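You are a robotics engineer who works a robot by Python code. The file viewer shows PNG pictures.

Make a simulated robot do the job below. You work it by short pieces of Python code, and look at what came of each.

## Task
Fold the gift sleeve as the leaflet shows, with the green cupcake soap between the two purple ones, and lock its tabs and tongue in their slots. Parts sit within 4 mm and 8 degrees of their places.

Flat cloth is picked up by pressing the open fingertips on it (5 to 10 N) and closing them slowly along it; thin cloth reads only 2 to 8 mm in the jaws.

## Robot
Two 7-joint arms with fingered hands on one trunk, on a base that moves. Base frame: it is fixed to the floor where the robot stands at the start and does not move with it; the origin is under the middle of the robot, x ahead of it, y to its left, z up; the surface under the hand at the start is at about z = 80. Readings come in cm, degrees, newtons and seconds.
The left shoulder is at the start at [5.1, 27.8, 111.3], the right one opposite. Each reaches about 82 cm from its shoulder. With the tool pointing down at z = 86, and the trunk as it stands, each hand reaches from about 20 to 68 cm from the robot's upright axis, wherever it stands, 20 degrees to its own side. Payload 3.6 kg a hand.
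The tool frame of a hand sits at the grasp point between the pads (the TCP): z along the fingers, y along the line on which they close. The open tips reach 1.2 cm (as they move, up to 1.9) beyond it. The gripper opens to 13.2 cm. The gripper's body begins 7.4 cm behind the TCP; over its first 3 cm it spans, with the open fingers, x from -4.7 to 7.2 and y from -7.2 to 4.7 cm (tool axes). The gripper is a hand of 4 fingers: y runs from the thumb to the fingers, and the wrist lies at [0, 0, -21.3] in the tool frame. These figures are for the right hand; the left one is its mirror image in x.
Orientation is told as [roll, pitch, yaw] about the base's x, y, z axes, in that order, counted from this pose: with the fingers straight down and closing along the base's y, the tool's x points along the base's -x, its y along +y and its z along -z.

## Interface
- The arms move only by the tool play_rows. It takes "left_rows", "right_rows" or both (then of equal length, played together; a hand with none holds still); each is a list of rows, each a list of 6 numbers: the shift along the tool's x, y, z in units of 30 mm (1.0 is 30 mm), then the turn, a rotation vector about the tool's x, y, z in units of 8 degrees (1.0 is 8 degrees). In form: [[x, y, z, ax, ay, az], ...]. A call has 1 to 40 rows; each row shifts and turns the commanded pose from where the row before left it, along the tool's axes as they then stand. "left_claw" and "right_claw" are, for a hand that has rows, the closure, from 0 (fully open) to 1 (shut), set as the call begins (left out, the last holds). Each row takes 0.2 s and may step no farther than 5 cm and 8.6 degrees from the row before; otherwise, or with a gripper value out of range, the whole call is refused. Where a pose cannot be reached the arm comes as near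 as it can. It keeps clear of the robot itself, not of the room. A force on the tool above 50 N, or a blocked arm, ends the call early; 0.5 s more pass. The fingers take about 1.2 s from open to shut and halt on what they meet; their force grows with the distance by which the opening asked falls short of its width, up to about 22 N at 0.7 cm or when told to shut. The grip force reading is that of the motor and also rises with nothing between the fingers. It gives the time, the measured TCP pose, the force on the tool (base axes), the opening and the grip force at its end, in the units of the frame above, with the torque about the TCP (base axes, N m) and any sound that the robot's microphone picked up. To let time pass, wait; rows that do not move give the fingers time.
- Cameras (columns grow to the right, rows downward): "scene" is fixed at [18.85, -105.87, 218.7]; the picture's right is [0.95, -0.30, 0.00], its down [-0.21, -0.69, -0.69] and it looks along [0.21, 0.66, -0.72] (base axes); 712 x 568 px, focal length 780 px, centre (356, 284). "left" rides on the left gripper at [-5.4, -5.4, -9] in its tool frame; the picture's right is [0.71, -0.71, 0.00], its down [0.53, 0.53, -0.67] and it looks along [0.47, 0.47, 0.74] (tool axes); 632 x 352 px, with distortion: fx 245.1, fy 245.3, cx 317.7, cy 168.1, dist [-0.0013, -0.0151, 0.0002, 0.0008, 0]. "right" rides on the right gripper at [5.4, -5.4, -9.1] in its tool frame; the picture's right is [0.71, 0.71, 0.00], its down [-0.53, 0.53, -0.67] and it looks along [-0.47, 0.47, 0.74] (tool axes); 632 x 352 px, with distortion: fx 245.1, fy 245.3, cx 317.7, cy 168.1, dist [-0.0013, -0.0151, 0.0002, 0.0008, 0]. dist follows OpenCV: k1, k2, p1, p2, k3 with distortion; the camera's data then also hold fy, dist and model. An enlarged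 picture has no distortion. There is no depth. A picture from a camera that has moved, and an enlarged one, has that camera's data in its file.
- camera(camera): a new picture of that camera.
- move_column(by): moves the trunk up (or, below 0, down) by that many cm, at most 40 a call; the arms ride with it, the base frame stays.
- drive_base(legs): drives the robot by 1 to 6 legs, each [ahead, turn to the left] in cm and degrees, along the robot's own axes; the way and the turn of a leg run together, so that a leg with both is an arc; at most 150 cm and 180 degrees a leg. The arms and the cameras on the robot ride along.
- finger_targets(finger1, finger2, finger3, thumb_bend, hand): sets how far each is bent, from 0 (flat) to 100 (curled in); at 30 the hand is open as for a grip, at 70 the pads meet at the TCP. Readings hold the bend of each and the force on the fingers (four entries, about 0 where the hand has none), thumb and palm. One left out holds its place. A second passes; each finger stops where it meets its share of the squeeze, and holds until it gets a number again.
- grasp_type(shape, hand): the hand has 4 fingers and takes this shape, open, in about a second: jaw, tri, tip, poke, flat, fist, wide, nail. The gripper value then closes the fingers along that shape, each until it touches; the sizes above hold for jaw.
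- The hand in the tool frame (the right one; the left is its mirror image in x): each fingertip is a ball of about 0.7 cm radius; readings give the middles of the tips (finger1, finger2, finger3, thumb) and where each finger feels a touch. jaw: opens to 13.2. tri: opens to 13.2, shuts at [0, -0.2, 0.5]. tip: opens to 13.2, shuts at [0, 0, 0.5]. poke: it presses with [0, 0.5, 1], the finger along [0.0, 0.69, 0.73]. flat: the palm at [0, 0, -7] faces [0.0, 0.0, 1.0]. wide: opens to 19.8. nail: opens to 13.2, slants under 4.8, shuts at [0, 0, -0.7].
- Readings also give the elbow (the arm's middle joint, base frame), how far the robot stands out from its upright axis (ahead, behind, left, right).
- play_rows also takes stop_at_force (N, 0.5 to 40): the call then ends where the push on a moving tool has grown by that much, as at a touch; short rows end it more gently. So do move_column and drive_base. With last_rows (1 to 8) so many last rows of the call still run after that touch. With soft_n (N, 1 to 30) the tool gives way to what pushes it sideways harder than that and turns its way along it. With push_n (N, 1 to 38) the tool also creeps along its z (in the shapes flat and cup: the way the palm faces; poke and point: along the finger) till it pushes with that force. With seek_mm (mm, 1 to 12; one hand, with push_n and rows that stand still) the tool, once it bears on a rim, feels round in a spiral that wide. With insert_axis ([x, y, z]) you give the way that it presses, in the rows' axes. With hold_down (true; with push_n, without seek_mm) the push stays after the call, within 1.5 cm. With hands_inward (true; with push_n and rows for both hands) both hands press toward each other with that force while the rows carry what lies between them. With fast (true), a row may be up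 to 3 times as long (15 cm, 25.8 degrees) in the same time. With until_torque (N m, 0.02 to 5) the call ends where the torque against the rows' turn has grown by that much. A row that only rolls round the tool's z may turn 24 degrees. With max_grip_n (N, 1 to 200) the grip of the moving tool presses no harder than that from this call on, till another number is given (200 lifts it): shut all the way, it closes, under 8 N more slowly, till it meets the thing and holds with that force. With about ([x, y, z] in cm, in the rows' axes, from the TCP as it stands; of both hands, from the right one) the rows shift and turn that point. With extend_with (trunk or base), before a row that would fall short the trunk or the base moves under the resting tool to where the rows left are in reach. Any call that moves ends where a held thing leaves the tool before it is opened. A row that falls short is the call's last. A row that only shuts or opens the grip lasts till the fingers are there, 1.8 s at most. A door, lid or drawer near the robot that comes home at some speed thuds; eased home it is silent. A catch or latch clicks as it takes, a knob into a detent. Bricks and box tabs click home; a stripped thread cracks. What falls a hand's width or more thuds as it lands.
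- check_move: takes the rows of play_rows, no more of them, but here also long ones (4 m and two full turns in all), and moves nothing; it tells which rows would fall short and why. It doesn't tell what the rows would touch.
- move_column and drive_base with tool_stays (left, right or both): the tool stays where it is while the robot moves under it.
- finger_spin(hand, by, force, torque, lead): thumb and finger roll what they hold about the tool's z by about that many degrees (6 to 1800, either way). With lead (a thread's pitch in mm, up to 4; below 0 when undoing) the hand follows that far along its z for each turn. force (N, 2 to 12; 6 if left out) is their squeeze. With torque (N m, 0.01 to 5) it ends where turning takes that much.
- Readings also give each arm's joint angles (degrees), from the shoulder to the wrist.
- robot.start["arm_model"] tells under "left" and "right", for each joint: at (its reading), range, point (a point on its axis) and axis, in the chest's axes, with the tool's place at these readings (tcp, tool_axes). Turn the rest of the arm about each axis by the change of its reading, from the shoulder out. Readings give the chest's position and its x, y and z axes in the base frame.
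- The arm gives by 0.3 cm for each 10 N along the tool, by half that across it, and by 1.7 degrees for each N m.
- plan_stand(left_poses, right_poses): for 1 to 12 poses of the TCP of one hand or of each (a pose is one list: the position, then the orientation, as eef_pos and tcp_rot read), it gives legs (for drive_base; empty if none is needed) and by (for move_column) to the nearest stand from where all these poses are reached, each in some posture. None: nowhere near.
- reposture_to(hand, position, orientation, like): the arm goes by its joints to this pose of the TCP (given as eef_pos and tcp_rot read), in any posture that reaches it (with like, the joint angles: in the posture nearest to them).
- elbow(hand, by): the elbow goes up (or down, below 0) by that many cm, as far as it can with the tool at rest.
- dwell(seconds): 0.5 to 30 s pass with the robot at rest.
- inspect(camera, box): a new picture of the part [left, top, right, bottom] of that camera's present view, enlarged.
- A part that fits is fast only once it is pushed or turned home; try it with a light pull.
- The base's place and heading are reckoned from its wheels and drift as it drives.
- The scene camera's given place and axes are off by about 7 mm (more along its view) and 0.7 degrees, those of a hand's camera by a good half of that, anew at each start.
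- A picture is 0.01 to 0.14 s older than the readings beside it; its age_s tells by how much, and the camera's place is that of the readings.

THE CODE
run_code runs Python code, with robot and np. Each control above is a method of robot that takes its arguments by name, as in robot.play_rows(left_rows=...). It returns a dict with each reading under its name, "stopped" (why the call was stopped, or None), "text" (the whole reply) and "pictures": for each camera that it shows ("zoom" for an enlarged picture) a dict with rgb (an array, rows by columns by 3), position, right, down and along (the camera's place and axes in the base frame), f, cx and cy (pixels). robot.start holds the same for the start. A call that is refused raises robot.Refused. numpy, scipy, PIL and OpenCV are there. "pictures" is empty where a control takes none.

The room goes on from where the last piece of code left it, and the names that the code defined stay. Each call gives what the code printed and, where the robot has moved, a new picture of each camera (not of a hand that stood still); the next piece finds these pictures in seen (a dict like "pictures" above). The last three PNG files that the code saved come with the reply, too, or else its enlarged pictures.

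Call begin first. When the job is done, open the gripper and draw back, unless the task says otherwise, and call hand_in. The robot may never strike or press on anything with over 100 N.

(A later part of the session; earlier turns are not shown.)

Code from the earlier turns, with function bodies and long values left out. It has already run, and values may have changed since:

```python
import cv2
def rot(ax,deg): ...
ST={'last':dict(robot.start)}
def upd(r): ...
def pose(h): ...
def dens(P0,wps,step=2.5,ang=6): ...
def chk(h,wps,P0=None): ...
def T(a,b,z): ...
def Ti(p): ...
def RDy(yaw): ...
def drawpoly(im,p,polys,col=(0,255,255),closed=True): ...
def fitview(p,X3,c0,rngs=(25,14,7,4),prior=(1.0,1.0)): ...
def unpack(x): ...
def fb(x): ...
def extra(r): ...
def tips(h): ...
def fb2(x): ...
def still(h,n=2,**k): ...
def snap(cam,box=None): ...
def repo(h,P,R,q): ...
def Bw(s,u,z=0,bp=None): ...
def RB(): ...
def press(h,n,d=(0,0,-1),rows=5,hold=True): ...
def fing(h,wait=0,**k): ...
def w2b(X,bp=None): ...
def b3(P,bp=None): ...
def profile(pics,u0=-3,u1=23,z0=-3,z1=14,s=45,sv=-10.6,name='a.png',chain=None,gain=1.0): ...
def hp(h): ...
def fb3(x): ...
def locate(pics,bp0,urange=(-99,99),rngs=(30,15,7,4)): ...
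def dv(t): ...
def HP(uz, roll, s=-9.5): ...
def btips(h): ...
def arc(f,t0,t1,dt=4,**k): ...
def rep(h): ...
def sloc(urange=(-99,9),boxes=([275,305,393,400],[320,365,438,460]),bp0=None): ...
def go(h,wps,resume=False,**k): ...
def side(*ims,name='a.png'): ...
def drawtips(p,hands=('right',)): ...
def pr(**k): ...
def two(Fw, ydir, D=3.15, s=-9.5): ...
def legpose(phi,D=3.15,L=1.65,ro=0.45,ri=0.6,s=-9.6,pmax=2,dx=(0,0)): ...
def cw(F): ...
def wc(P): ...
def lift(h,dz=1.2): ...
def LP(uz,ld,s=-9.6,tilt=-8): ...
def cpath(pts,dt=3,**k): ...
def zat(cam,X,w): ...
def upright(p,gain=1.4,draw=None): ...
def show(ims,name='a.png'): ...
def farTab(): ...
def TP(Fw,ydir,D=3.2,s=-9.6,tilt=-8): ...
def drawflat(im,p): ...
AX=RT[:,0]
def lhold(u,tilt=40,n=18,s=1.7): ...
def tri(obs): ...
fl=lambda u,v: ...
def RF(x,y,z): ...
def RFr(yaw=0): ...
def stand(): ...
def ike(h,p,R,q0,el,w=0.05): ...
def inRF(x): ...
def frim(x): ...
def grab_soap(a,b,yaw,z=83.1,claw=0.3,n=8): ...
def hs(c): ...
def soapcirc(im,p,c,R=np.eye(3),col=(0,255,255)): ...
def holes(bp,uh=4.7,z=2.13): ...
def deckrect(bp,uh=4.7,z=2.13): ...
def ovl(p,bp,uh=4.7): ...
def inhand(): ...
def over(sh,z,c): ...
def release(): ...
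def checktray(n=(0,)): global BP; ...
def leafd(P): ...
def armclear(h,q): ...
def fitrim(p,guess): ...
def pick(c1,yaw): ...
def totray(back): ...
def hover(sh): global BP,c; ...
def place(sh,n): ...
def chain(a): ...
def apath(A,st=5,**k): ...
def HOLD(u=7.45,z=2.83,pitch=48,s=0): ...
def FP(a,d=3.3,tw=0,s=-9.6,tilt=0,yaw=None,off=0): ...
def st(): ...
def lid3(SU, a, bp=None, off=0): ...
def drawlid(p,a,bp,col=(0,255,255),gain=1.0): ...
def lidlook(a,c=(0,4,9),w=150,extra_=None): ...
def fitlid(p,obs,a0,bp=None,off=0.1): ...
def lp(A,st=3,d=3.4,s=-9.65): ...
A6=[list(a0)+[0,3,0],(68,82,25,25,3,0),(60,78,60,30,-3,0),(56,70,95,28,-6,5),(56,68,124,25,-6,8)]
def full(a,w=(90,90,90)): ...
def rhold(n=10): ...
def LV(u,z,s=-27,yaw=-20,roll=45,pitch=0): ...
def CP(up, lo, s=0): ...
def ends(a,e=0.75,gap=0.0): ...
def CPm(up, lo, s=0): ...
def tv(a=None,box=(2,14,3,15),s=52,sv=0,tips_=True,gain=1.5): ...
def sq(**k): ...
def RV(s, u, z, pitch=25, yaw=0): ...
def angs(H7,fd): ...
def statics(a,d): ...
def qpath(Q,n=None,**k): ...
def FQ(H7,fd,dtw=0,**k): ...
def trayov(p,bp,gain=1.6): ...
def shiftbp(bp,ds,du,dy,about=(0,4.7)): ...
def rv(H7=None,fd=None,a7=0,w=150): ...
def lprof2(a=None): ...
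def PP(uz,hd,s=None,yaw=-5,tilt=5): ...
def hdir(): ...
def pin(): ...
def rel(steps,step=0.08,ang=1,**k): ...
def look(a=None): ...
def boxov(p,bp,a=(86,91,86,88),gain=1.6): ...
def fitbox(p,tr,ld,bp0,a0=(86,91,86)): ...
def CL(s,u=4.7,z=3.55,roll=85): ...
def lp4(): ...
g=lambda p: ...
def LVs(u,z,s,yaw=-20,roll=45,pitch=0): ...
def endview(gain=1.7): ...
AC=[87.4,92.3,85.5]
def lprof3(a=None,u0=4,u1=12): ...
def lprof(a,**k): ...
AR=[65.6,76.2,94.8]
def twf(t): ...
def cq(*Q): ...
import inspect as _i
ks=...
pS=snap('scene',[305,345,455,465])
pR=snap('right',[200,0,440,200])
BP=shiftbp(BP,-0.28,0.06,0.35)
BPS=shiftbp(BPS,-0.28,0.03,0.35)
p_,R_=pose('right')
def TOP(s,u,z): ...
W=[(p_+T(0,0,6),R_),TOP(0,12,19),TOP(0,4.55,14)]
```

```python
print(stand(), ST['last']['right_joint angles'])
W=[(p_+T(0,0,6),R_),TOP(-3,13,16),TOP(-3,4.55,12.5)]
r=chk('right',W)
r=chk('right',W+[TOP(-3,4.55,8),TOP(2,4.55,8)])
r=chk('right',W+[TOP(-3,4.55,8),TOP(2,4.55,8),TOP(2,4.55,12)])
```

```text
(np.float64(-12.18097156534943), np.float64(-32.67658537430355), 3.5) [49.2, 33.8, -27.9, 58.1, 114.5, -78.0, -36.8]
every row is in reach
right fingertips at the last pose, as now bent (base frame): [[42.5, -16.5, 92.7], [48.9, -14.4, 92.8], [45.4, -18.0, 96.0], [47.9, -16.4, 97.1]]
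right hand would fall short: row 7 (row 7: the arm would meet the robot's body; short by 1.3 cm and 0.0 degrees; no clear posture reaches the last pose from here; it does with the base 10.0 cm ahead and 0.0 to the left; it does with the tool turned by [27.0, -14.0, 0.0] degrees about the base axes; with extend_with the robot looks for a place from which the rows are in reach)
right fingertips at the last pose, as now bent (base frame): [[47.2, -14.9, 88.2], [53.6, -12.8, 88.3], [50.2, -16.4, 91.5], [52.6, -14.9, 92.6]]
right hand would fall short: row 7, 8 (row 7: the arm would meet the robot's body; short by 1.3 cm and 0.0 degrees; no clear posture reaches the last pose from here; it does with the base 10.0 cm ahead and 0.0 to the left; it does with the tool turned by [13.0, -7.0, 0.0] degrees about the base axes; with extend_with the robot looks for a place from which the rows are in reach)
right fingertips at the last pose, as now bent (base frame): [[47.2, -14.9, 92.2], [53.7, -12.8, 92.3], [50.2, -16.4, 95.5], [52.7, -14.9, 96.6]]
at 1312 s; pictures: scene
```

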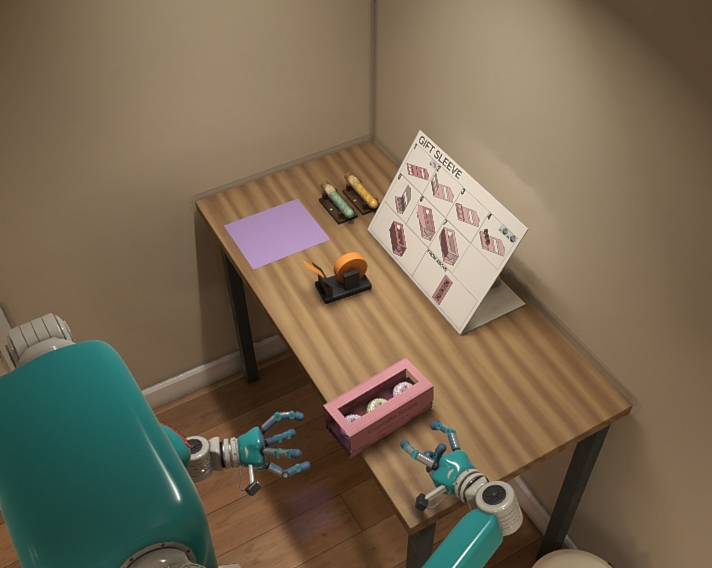

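```python
r=chk('right',[(p_+T(0,0,6),R_),TOP(-4.3,13,16),TOP(-4.3,4.55,13),TOP(-4.3,4.55,8),TOP(0,4.55,8),TOP(0,4.55,10),TOP(-4,4.55,15)])
r=go('right',[(p_+T(0,0,6),R_),TOP(-4.3,13,16),TOP(-4.3,4.55,14)],step=1.5,ang=5,stop_at_force=4)
r=upd(robot.grasp_type(shape='jaw',hand='right')); r=still('right',10,right_claw=0.22); print(btips('right').round(2))
```

```text
every row is in reach
right fingertips at the last pose, as now bent (base frame): [[41.5, -16.8, 95.2], [48.0, -14.7, 95.3], [44.5, -18.3, 98.5], [47.0, -16.8, 99.6]]
right at [ 40.39 -28.44  94.85] err [-0.08  0.03  0.15] [0.25 0.31 0.25] F [0. 0. 0.] w 5.49 ff [0.0, 0.0, 0.1, 0.1, 0.1, 0.0]
right at [ 40.3  -28.27  94.75] F [-0.   0.9 -0.2] Tq [-0.01 -0.01 -0.02] w 10.34 ff [0.0, 0.0, 0.1, 0.1, 0.1, 0.1]
[[-8.57  0.28 14.15]
 [-0.39  0.26 14.11]
 [-0.37  8.46 13.92]
 [-8.66  8.38 14.1 ]]
at 1326 s; pictures: scene, right
```

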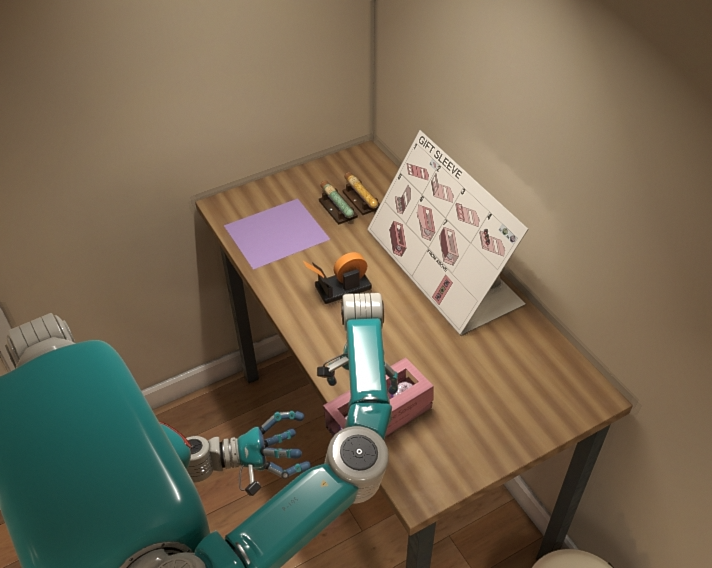

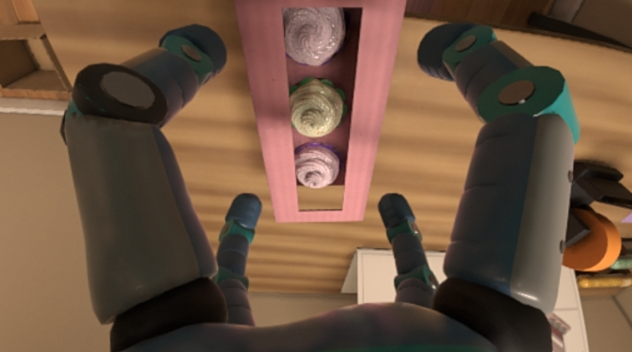

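```python
def TOP(s,u,z,tl=0.8):
    R=RB()@rot(AX,-tl)@RDy(-45); return (b3([s,u,z])-R@np.array([0,0,0.5]),R)
t=np.array(ST['last']['right_fingertips']); P_,R_=TOP(-4.3,4.65,9); print(w2b(P_+t@R_.T).round(2))
r=go('right',[TOP(-4.3,4.65,9.2)],step=0.6,ang=2,stop_at_force=2.5); still('right',3); print(btips('right').round(2))
def ev2():
    pz=[zat('left',b3([-10.6,4.6,4.2]),290),snap('left',[0,0,632,352])]
    return profile(pz,u0=-1.5,u1=11,z0=-1,z1=9.5,s=90,chain=chain((90,90,90,90)),gain=1.7,name=None)
show([ev2()])
```

```text
[[-8.43  0.59  8.99]
 [-0.24  0.56  9.01]
 [-0.21  8.77  8.98]
 [-8.51  8.69  9.1 ]]
right at [ 40.63 -28.69  89.9 ] err [ 0.15 -0.14  0.  ] [ 0.11 -0.13  0.15] F [ 0.4 -0.2 -0.3] w 10.34 ff [0.0, 0.0, 0.0, 0.1, 0.0, 0.0]
right at [ 40.64 -28.72  89.92] F [-0.  -0.2  0.5] Tq [-0.   -0.02  0.01] w 10.34 ff [0.0, 0.0, 0.1, 0.0, 0.1, 0.0]
[[-8.29  0.78  9.21]
 [-0.1   0.73  9.25]
 [-0.05  8.93  9.2 ]
 [-8.34  8.87  9.3 ]]
at 1329 s; pictures: scene, right, a.png
```

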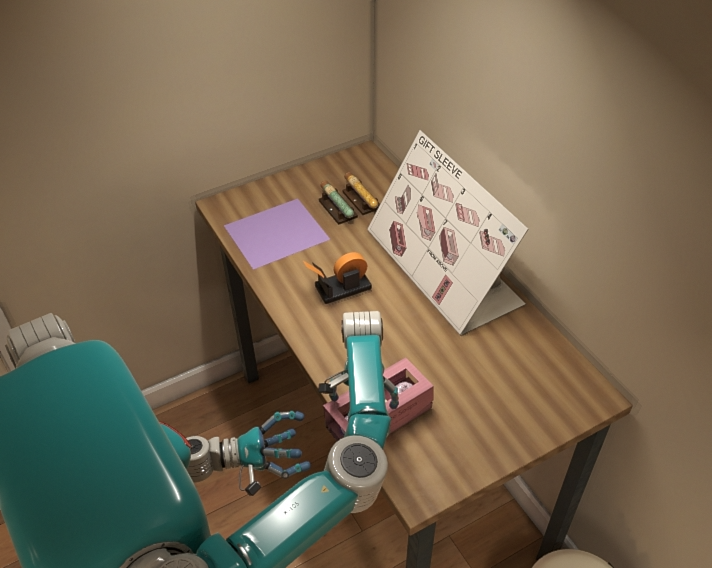

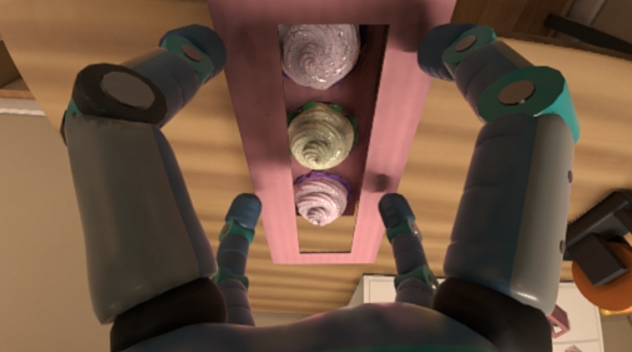

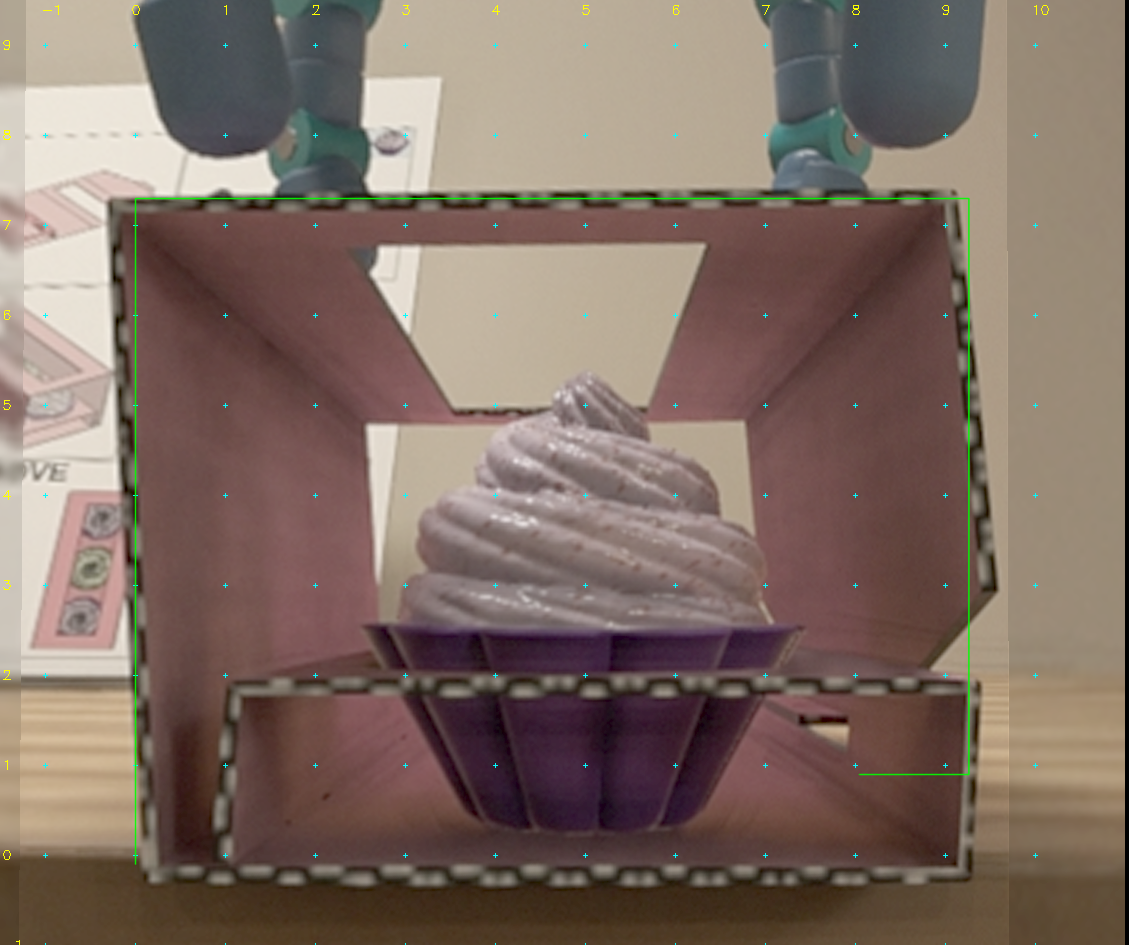

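```python
r=go('right',[TOP(-4.3,4.35,9.0,tl=0.5),TOP(-4.3,4.35,8.45,tl=0.5)],step=0.15,ang=1,cmd=True,stop_at_force=2.5); still('right',3); print(btips('right').round(2))
r=go('right',[TOP(-4.3,4.35,8.1,tl=0.5)],step=0.06,ang=1,cmd=True,stop_at_force=3); still('right',4); print(btips('right').round(2))
show([ev2()])
```

```text
right at [ 40.49 -28.45  89.21] err [ 0.04 -0.19  0.06] [-0.19 -0.16  0.15] F [-0.8  0.7 -0.4] w 10.34 ff [0.1, 0.0, 0.0, 0.0, 0.1, 0.0]
right at [ 40.5  -28.42  89.23] F [-0.7 -0.2  0.2] Tq [-0.01  0.    0.  ] w 10.34 ff [0.0, 0.1, 0.0, 0.0, 0.0, 0.0]
[[-8.4   0.47  8.52]
 [-0.21  0.42  8.56]
 [-0.16  8.62  8.51]
 [-8.45  8.56  8.61]]
right at [ 40.57 -28.34  88.93] err [ 0.13 -0.08  0.13] [-0.19 -0.16  0.15] F [0.1 0.5 0.5] w 10.34 ff [0.1, 0.0, 0.2, 0.1, 0.0, 0.0]
right at [ 40.58 -28.36  88.92] F [-0.5  1.   0.3] Tq [0.02 0.02 0.01] w 10.34 ff [0.2, 0.1, 0.2, 0.0, 0.0, 0.1]
[[-8.32  0.42  8.21]
 [-0.13  0.37  8.25]
 [-0.08  8.57  8.2 ]
 [-8.37  8.52  8.3 ]]
at 1334 s; pictures: scene, right, a.png
```

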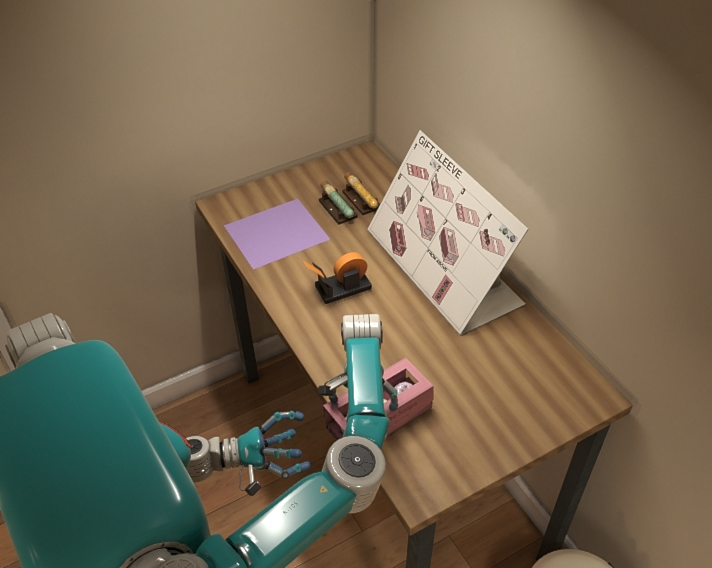

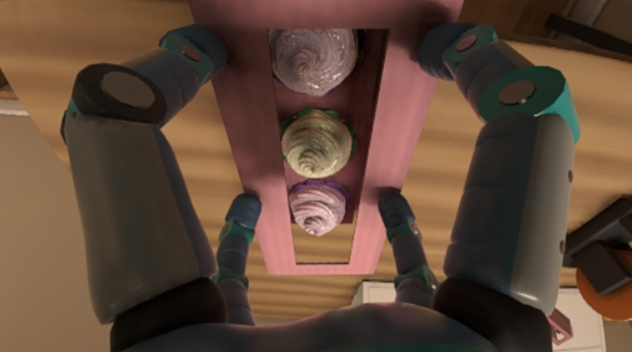

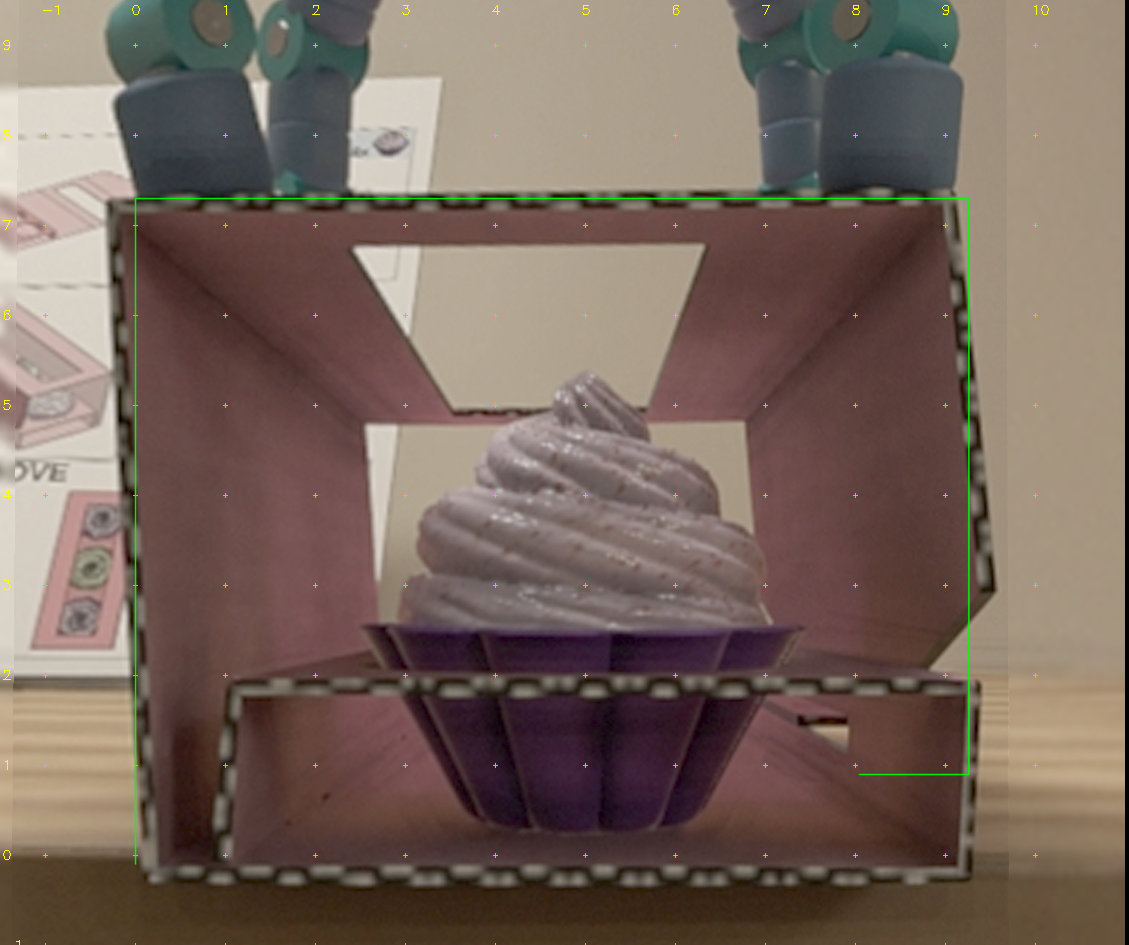

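```python
r=go('right',[TOP(-4.3,4.35,7.9,tl=0.5)],step=0.04,ang=1,cmd=True,stop_at_force=4); still('right',4); print(btips('right').round(2))
a=ev2()
show([cv2.resize(a,None,fx=0.7,fy=0.7)])
```

```text
right at [ 40.63 -28.3   88.82] err [ 0.19 -0.03  0.22] [ 0.23 -0.12  0.15] F [ 0.7 -0.2  3.8] w 10.3 ff [2.5, 0.3, 0.8, 0.0, 0.0, 0.0]
right at [ 40.62 -28.28  88.81] F [0.8 1.8 3.4] Tq [ 0.13  0.05 -0.02] w 10.25 ff [2.3, 1.1, 0.0, 0.1, 0.0, 0.0]
[[-8.26  0.34  8.14]
 [-0.07  0.29  8.18]
 [ 0.1   8.6   8.11]
 [-8.32  8.44  8.15]]
at 1336 s; pictures: scene, a.png
```

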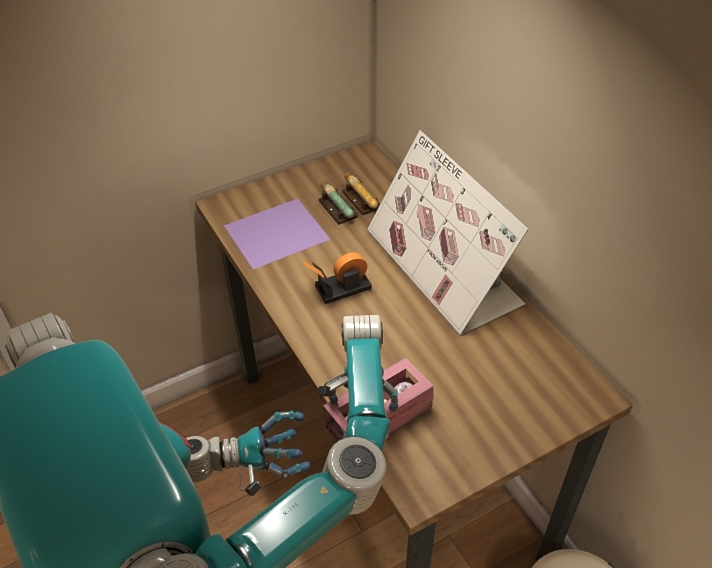

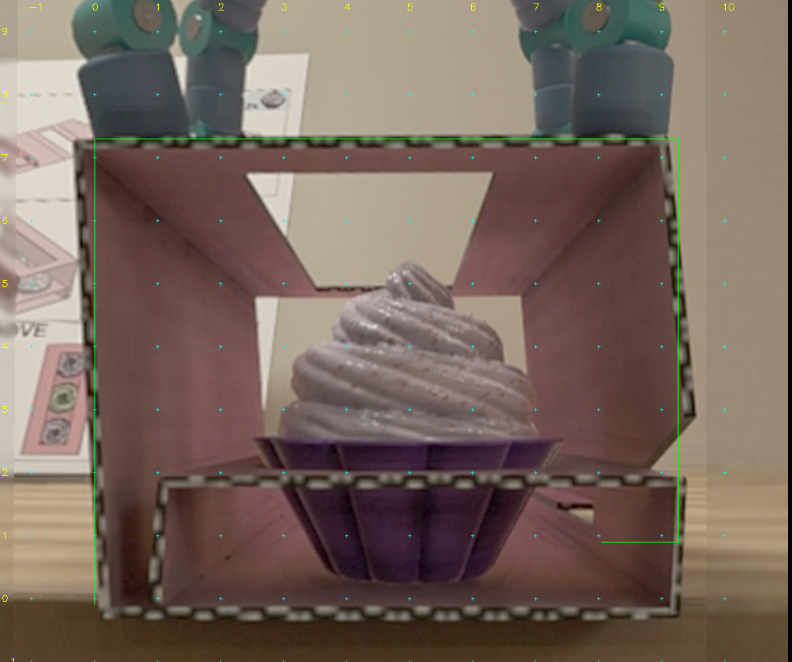

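```python
ims=[]
for u in (4.7,4.98):
    r=go('right',[TOP(-4.3,u,7.87,tl=0.5)],step=0.05,ang=1,cmd=True,stop_at_force=5); still('right',4); print(btips('right').round(2))
    ims.append(cv2.resize(ev2(),None,fx=0.66,fy=0.66))
show(ims)
```

```text
right at [ 40.63 -28.61  88.75] err [ 0.16 -0.    0.18] [0.36 0.03 0.25] F [-0.3 -0.3  4.3] w 10.3 ff [2.1, 1.1, 0.1, 0.1, 0.0, 0.0]
right at [ 40.64 -28.62  88.75] F [ 1.1 -0.   3.1] Tq [ 0.13  0.   -0.1 ] w 10.29 ff [1.7, 1.6, 0.0, 0.0, 0.0, 0.0]
[[-8.34  0.63  8.09]
 [-0.08  0.68  8.01]
 [ 0.08  8.94  8.05]
 [-8.33  8.78  8.1 ]]
right at [ 40.65 -28.84  88.88] err [0.14 0.05 0.31] [0.28 0.1  0.15] F [-0.7  0.4  3.3] w 10.28 ff [2.9, 0.9, 0.1, 0.1, 0.0, 0.0]
right at [ 40.66 -28.87  88.83] F [1.  0.8 4.4] Tq [ 0.19  0.15 -0.01] w 10.23 ff [3.9, 0.1, 0.0, 0.1, 0.0, 0.0]
[[-8.17  0.92  8.13]
 [-0.09  0.93  8.09]
 [ 0.07  9.19  8.13]
 [-8.34  9.03  8.18]]
at 1341 s; pictures: scene, right, a.png
```

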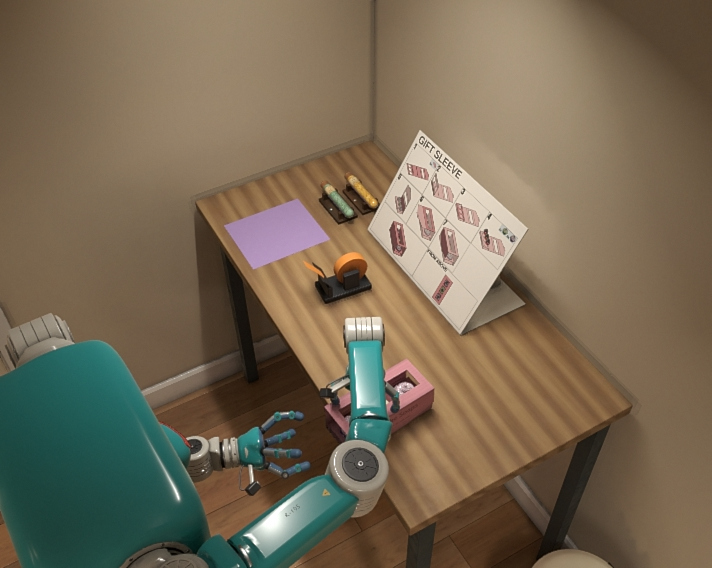

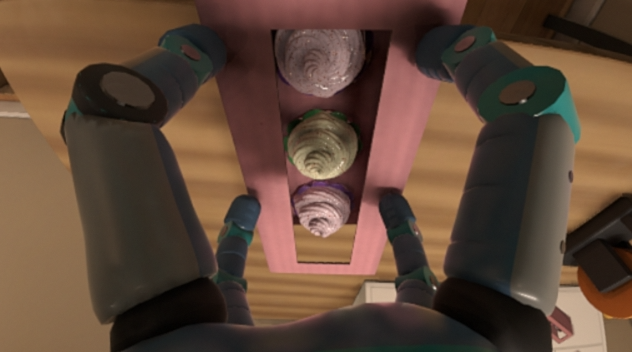

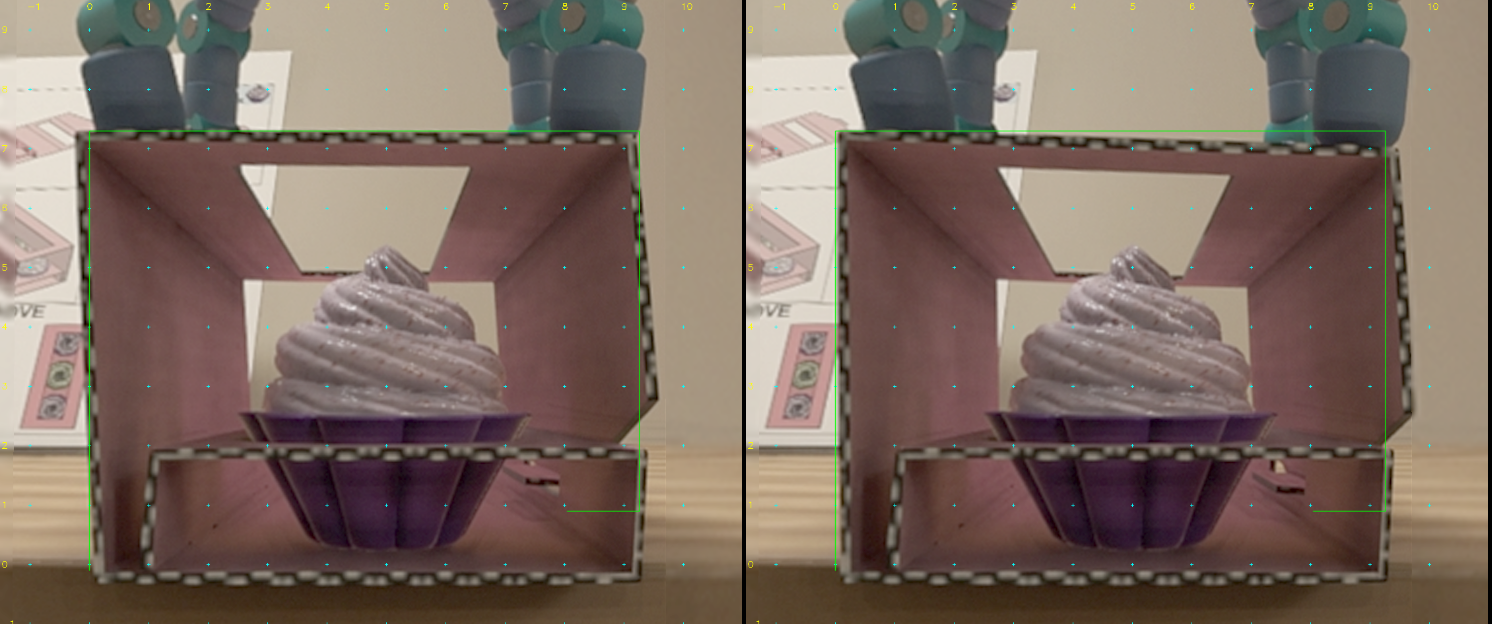

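```python
def tz(w=40,sv=-3.15):
    p=zat('left',b3([sv,8.8,1.0]),w)
    return profile([p],u0=7.6,u1=10.2,z0=0,z1=2.0,s=150,sv=sv,gain=2.0,name=None)
ims=[tz()]
for u in (4.8,4.6,4.4):
    r=go('right',[TOP(-4.3,u,7.87,tl=0.5)],step=0.05,ang=1,cmd=True,stop_at_force=5,quiet=True); still('right',3); print(btips('right')[0].round(2))
    ims.append(tz())
show(ims,'a.png'); show([cv2.resize(ev2(),None,fx=0.8,fy=0.8)],'b.png')
```

```text
right at [ 40.71 -28.61  88.81] F [ 0.1 -1.4  1.9] Tq [ 0.1  -0.08 -0.03] w 10.25 ff [0.6, 2.1, 0.1, 0.0, 0.1, 0.1]
[-8.16  0.61  8.09]
right at [ 40.52 -28.55  88.9 ] F [ 0.1 -0.9  4.5] Tq [ 0.16  0.2  -0.01] w 10.33 ff [4.6, 0.1, 0.1, 0.1, 0.0, 0.0]
[-8.29  0.48  8.18]
right at [ 40.58 -28.39  88.91] F [-0.5 -0.2  3.2] Tq [0.09 0.09 0.03] w 10.31 ff [2.7, 0.3, 0.8, 0.0, 0.0, 0.1]
[-8.32  0.39  8.28]
at 1347 s; pictures: scene, right, a.png, b.png
```

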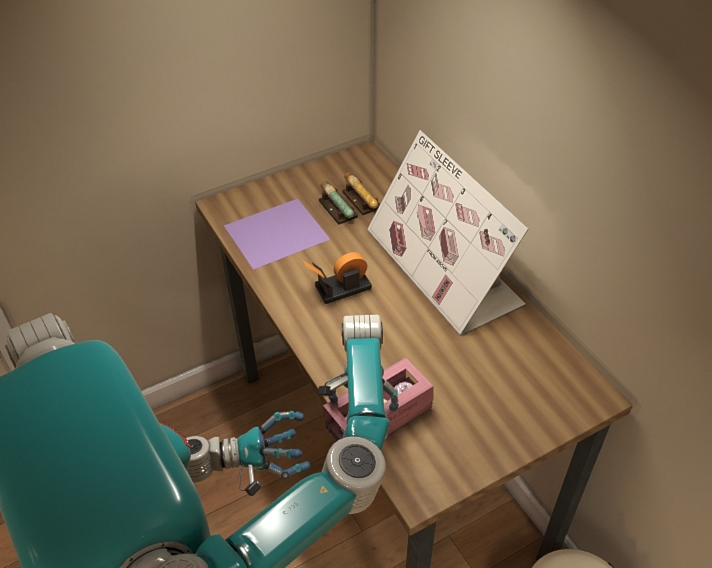

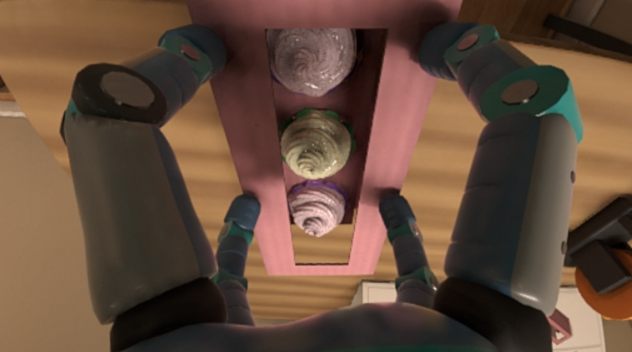

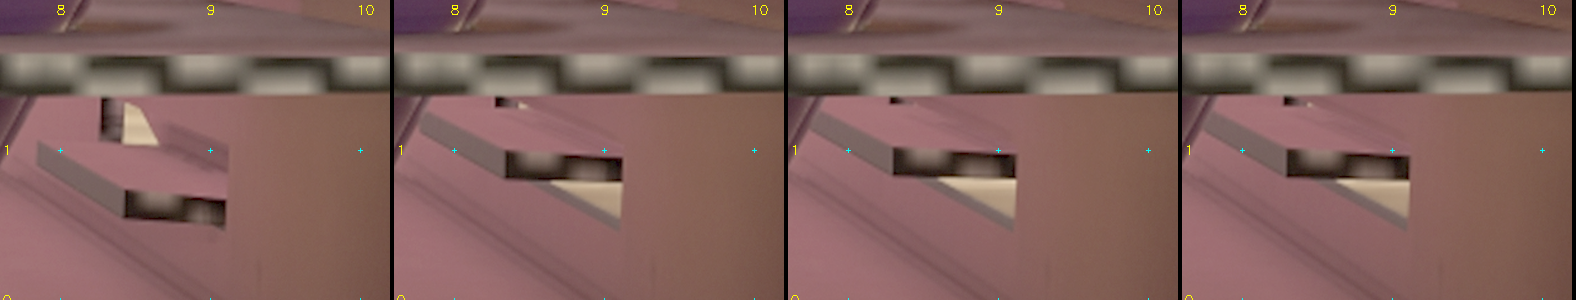

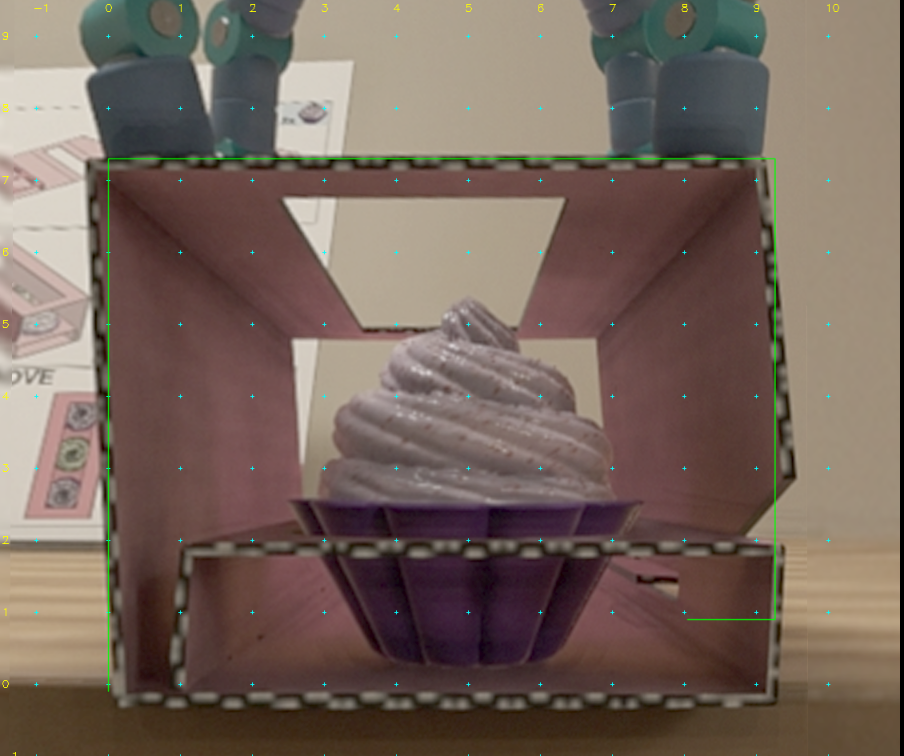

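```python
r=go('right',[TOP(-4.3,4.4,8.6,tl=0.5)],step=0.08,cmd=True,quiet=True)
r=go('right',[TOP(-4.3,4.6,13,tl=0.5)],step=0.8,cmd=True,quiet=True); still('right',2)
a=tz(); b=cv2.resize(ev2(),None,fx=0.7,fy=0.7)
r=upd(robot.grasp_type(shape='wide',hand='right')); print(btips('right').round(2))
r=still('right',8,right_claw=0.2); print(btips('right').round(2), r['right_fingertips'])
show([b,a])
```

```text
right at [ 40.52 -28.52  93.65] F [-0.1  0.5  0.7] Tq [ 0.    0.01 -0.02] w 10.22 ff [0.1, 0.0, 0.0, 0.0, 0.1, 0.0]
[[-11.5   -2.62  14.95]
 [  3.03  -2.79  15.08]
 [  2.99  11.77  15.15]
 [-11.68  11.95  15.17]]
right at [ 40.51 -28.51  93.64] F [-0.3  0.3  1.6] Tq [0.   0.02 0.01] w 15.57 ff [0.1, 0.0, 0.0, 0.0, 0.0, 0.1]
[[-10.39  -1.41  13.61]
 [  1.88  -1.51  13.72]
 [  1.8   10.63  13.82]
 [-10.37  10.71  13.8 ]] [[8.59, -0.06, -0.24], [-0.04, 8.66, -0.31], [-8.55, 0.0, -0.31], [0.03, -8.64, -0.33]]
at 1356 s; pictures: scene, right, a.png
```

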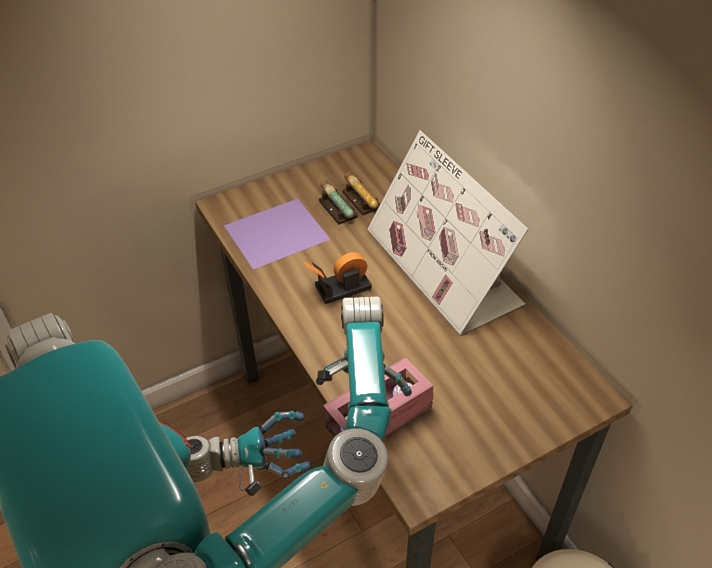

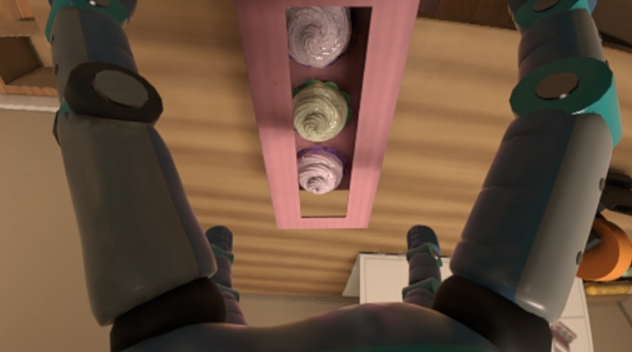

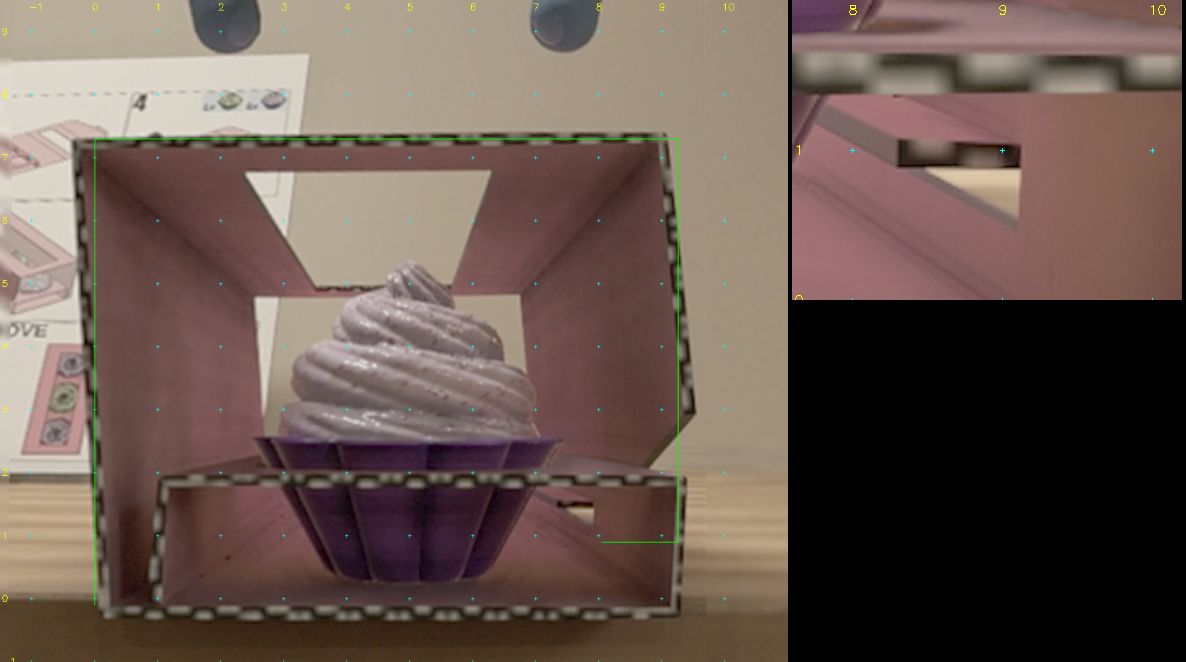

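```python
r=go('right',[TOP(-4.3,4.6,16),TOP(-6,24,16)],step=2,ang=5,stop_at_force=4)
r=upd(robot.grasp_type(shape='jaw',hand='right'))
p_,R_=pose('left'); r=go('left',[(p_+RB()@T(-1.5,0,0),R_)],step=1,quiet=True)
r=upd(robot.grasp_type(shape='tip',hand='left')); print(btips('left').round(1))
W=[CL(-17.5),CL(-13)]
for P_,R_ in dens(pose('left'),W,4,12): print(w2b(P_+np.array(ST['last']['left_fingertips'])@R_.T)[:,0].round(1))
r=chk('left',W+[CL(-8.9)])
t=np.array(ST['last']['left_fingertips']); P_,R_=CL(-8.9); print(Ti(P_+t@R_.T).round(1), w2b(P_+t@R_.T).round(1))
```

```text
right at [ 40.88 -47.99  96.73] err [ 0.26 -0.01  0.03] [-0.06  0.14  0.04] F [ 0.  -0.3  0.5] w 15.57 ff [0.0, 0.0, 0.0, 0.0, 0.0, 0.0]
[[-23.    7.7   9.8]
 [-16.6  -2.5   8.1]
 [-17.3  -4.8  -3.9]
 [-20.8   6.7  -2. ]]
[-21.8 -16.6 -17.9 -20.1]
[-20.8 -16.8 -18.4 -19.3]
[-19.8 -17.  -18.7 -18.4]
[-19.  -17.4 -18.9 -17.4]
[-16.8 -15.1 -16.7 -15.2]
[-14.5 -12.9 -14.4 -12.9]
every row is in reach
left fingertips at the last pose, as now bent (base frame): [[40.2, -22.0, 93.3], [39.2, -13.9, 84.4], [39.6, -20.4, 74.1], [43.6, -27.4, 83.1]]
[[ 34.5 -30.1  93.3]
 [ 35.3 -21.9  84.4]
 [ 34.4 -28.4  74.1]
 [ 36.6 -36.1  83.2]] [[-10.4   5.6  13.1]
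 [ -8.8  -2.5   4.2]
 [-10.3   3.9  -6.1]
 [ -8.8  11.8   3. ]]
at 1368 s; pictures: scene, right, left
```

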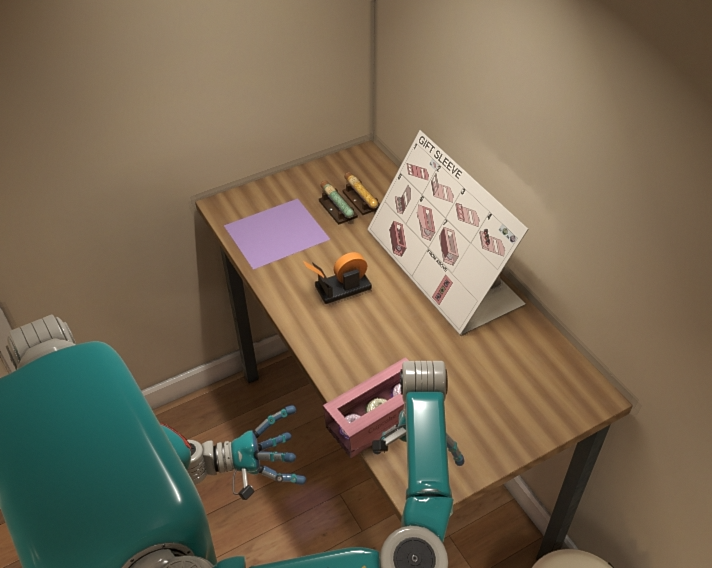

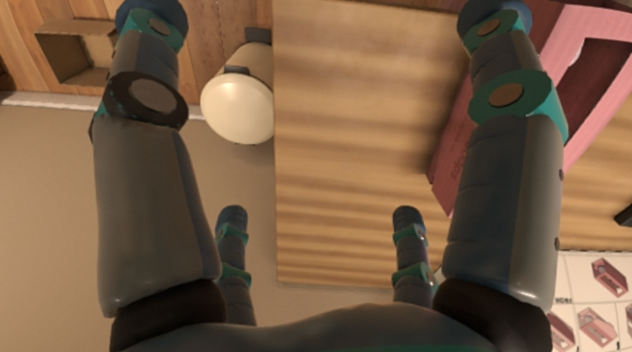

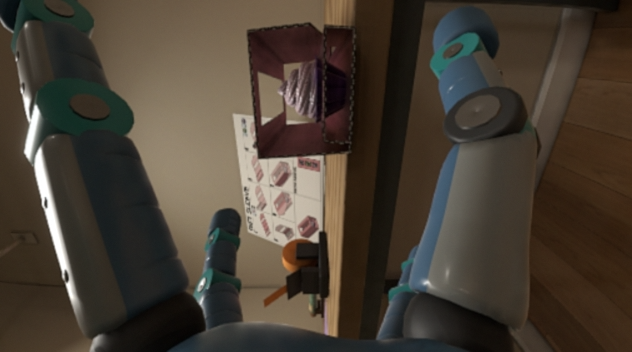

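```python
r=go('left',W,step=1.5,ang=6,stop_at_force=3); r=still('left',4,left_claw=0.1)
r=go('left',[CL(-9.0,u=4.65)],step=0.5,stop_at_force=2.5,cmd=True); upd(robot.dwell(seconds=.5)); print(btips('left').round(2))
show([lp4(),zat('scene',b3([-8,5,4]),80)['rgb']])
```

```text
left at [ 31.26 -29.58  83.7 ] err [-0.06 -0.09 -0.05] [-0.01  0.1  -0.15] F [ 0.4 -0.2 -0.4] w 13.21 ff [0.0, 0.0, 0.1, 0.1, 0.0, 0.1]
left at [ 31.24 -29.58  83.7 ] F [0.2 0.1 0.7] Tq [-0.02 -0.01 -0.04] w 11.8 ff [0.1, 0.0, 0.0, 0.0, 0.0, 0.1]
left at [ 35.31 -29.09  83.81] err [ 0.01 -0.03  0.06] [-0.01  0.1  -0.15] F [ 0.2 -1.4 -0.2] w 11.8 ff [0.0, 0.0, 0.0, 0.1, 0.0, 0.0]
[[-10.27   5.51  13.1 ]
 [ -8.85  -1.86   4.14]
 [-10.43   3.89  -5.96]
 [ -8.91  11.33   3.08]]
at 1377 s; pictures: scene, left, a.png
```

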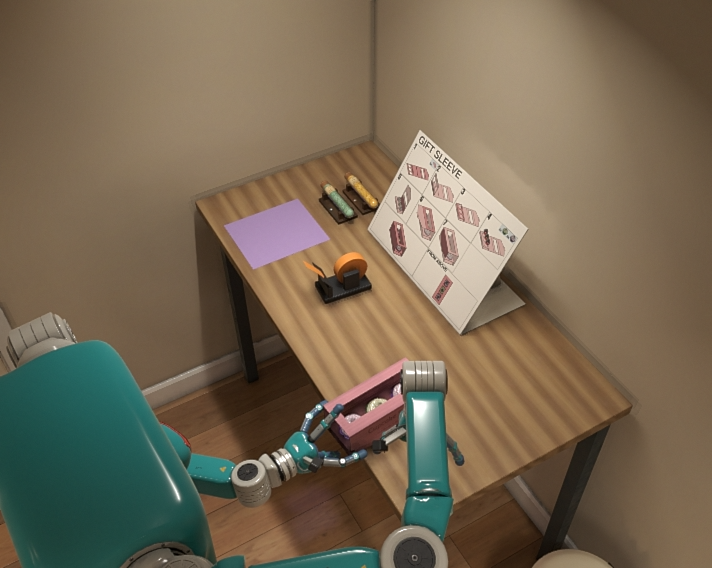

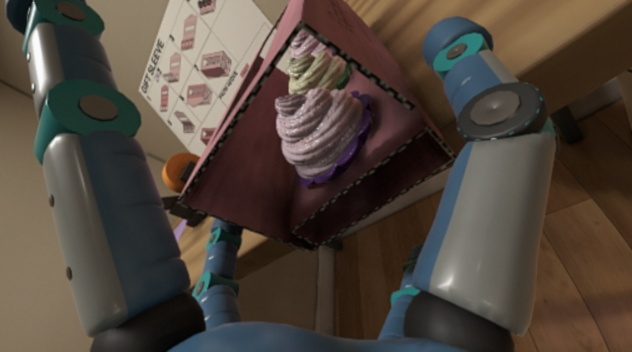

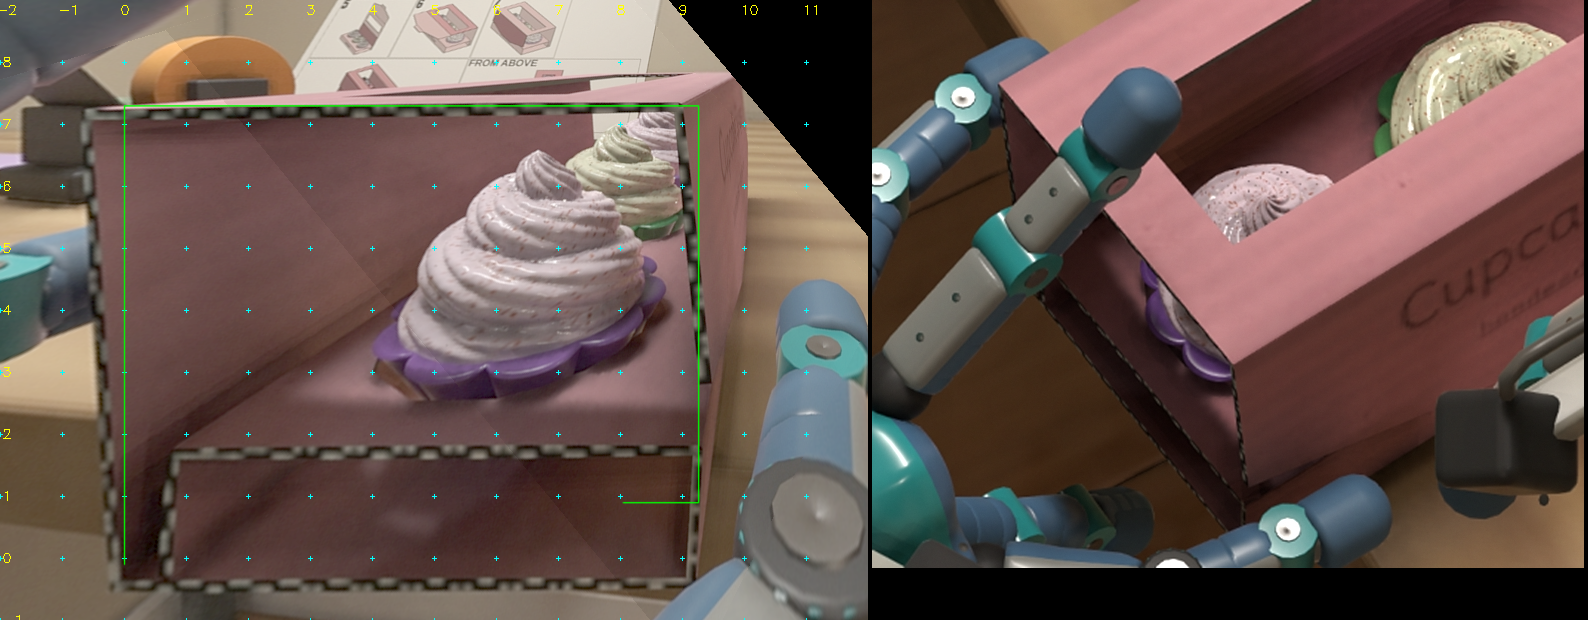

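```python
r=still('left',14,left_claw=0.42,max_grip_n=4); print(btips('left')[[1,3]].round(2))
a=lp4()
r=still('left',4); print(btips('left')[[1,3]].round(2))
show([a,zat('scene',b3([-6,5,4]),90)['rgb']])
```

```text
left at [ 35.31 -29.08  83.8 ] F [-0.2  1.   0.1] Tq [-0.01 -0.03  0.01] w 9.19 ff [0.0, 3.9, 0.0, 0.0, 3.5, 0.0]
[[-8.92 -0.4   4.01]
 [-8.95 10.27  3.16]]
left at [ 35.31 -29.08  83.8 ] F [-0.1 -0.1 -0.5] Tq [-0.02 -0.04  0.04] w 9.19 ff [0.1, 3.9, 0.1, 0.0, 3.5, 0.1]
[[-8.92 -0.4   4.01]
 [-8.95 10.27  3.16]]
at 1381 s; pictures: scene, left, a.png
```

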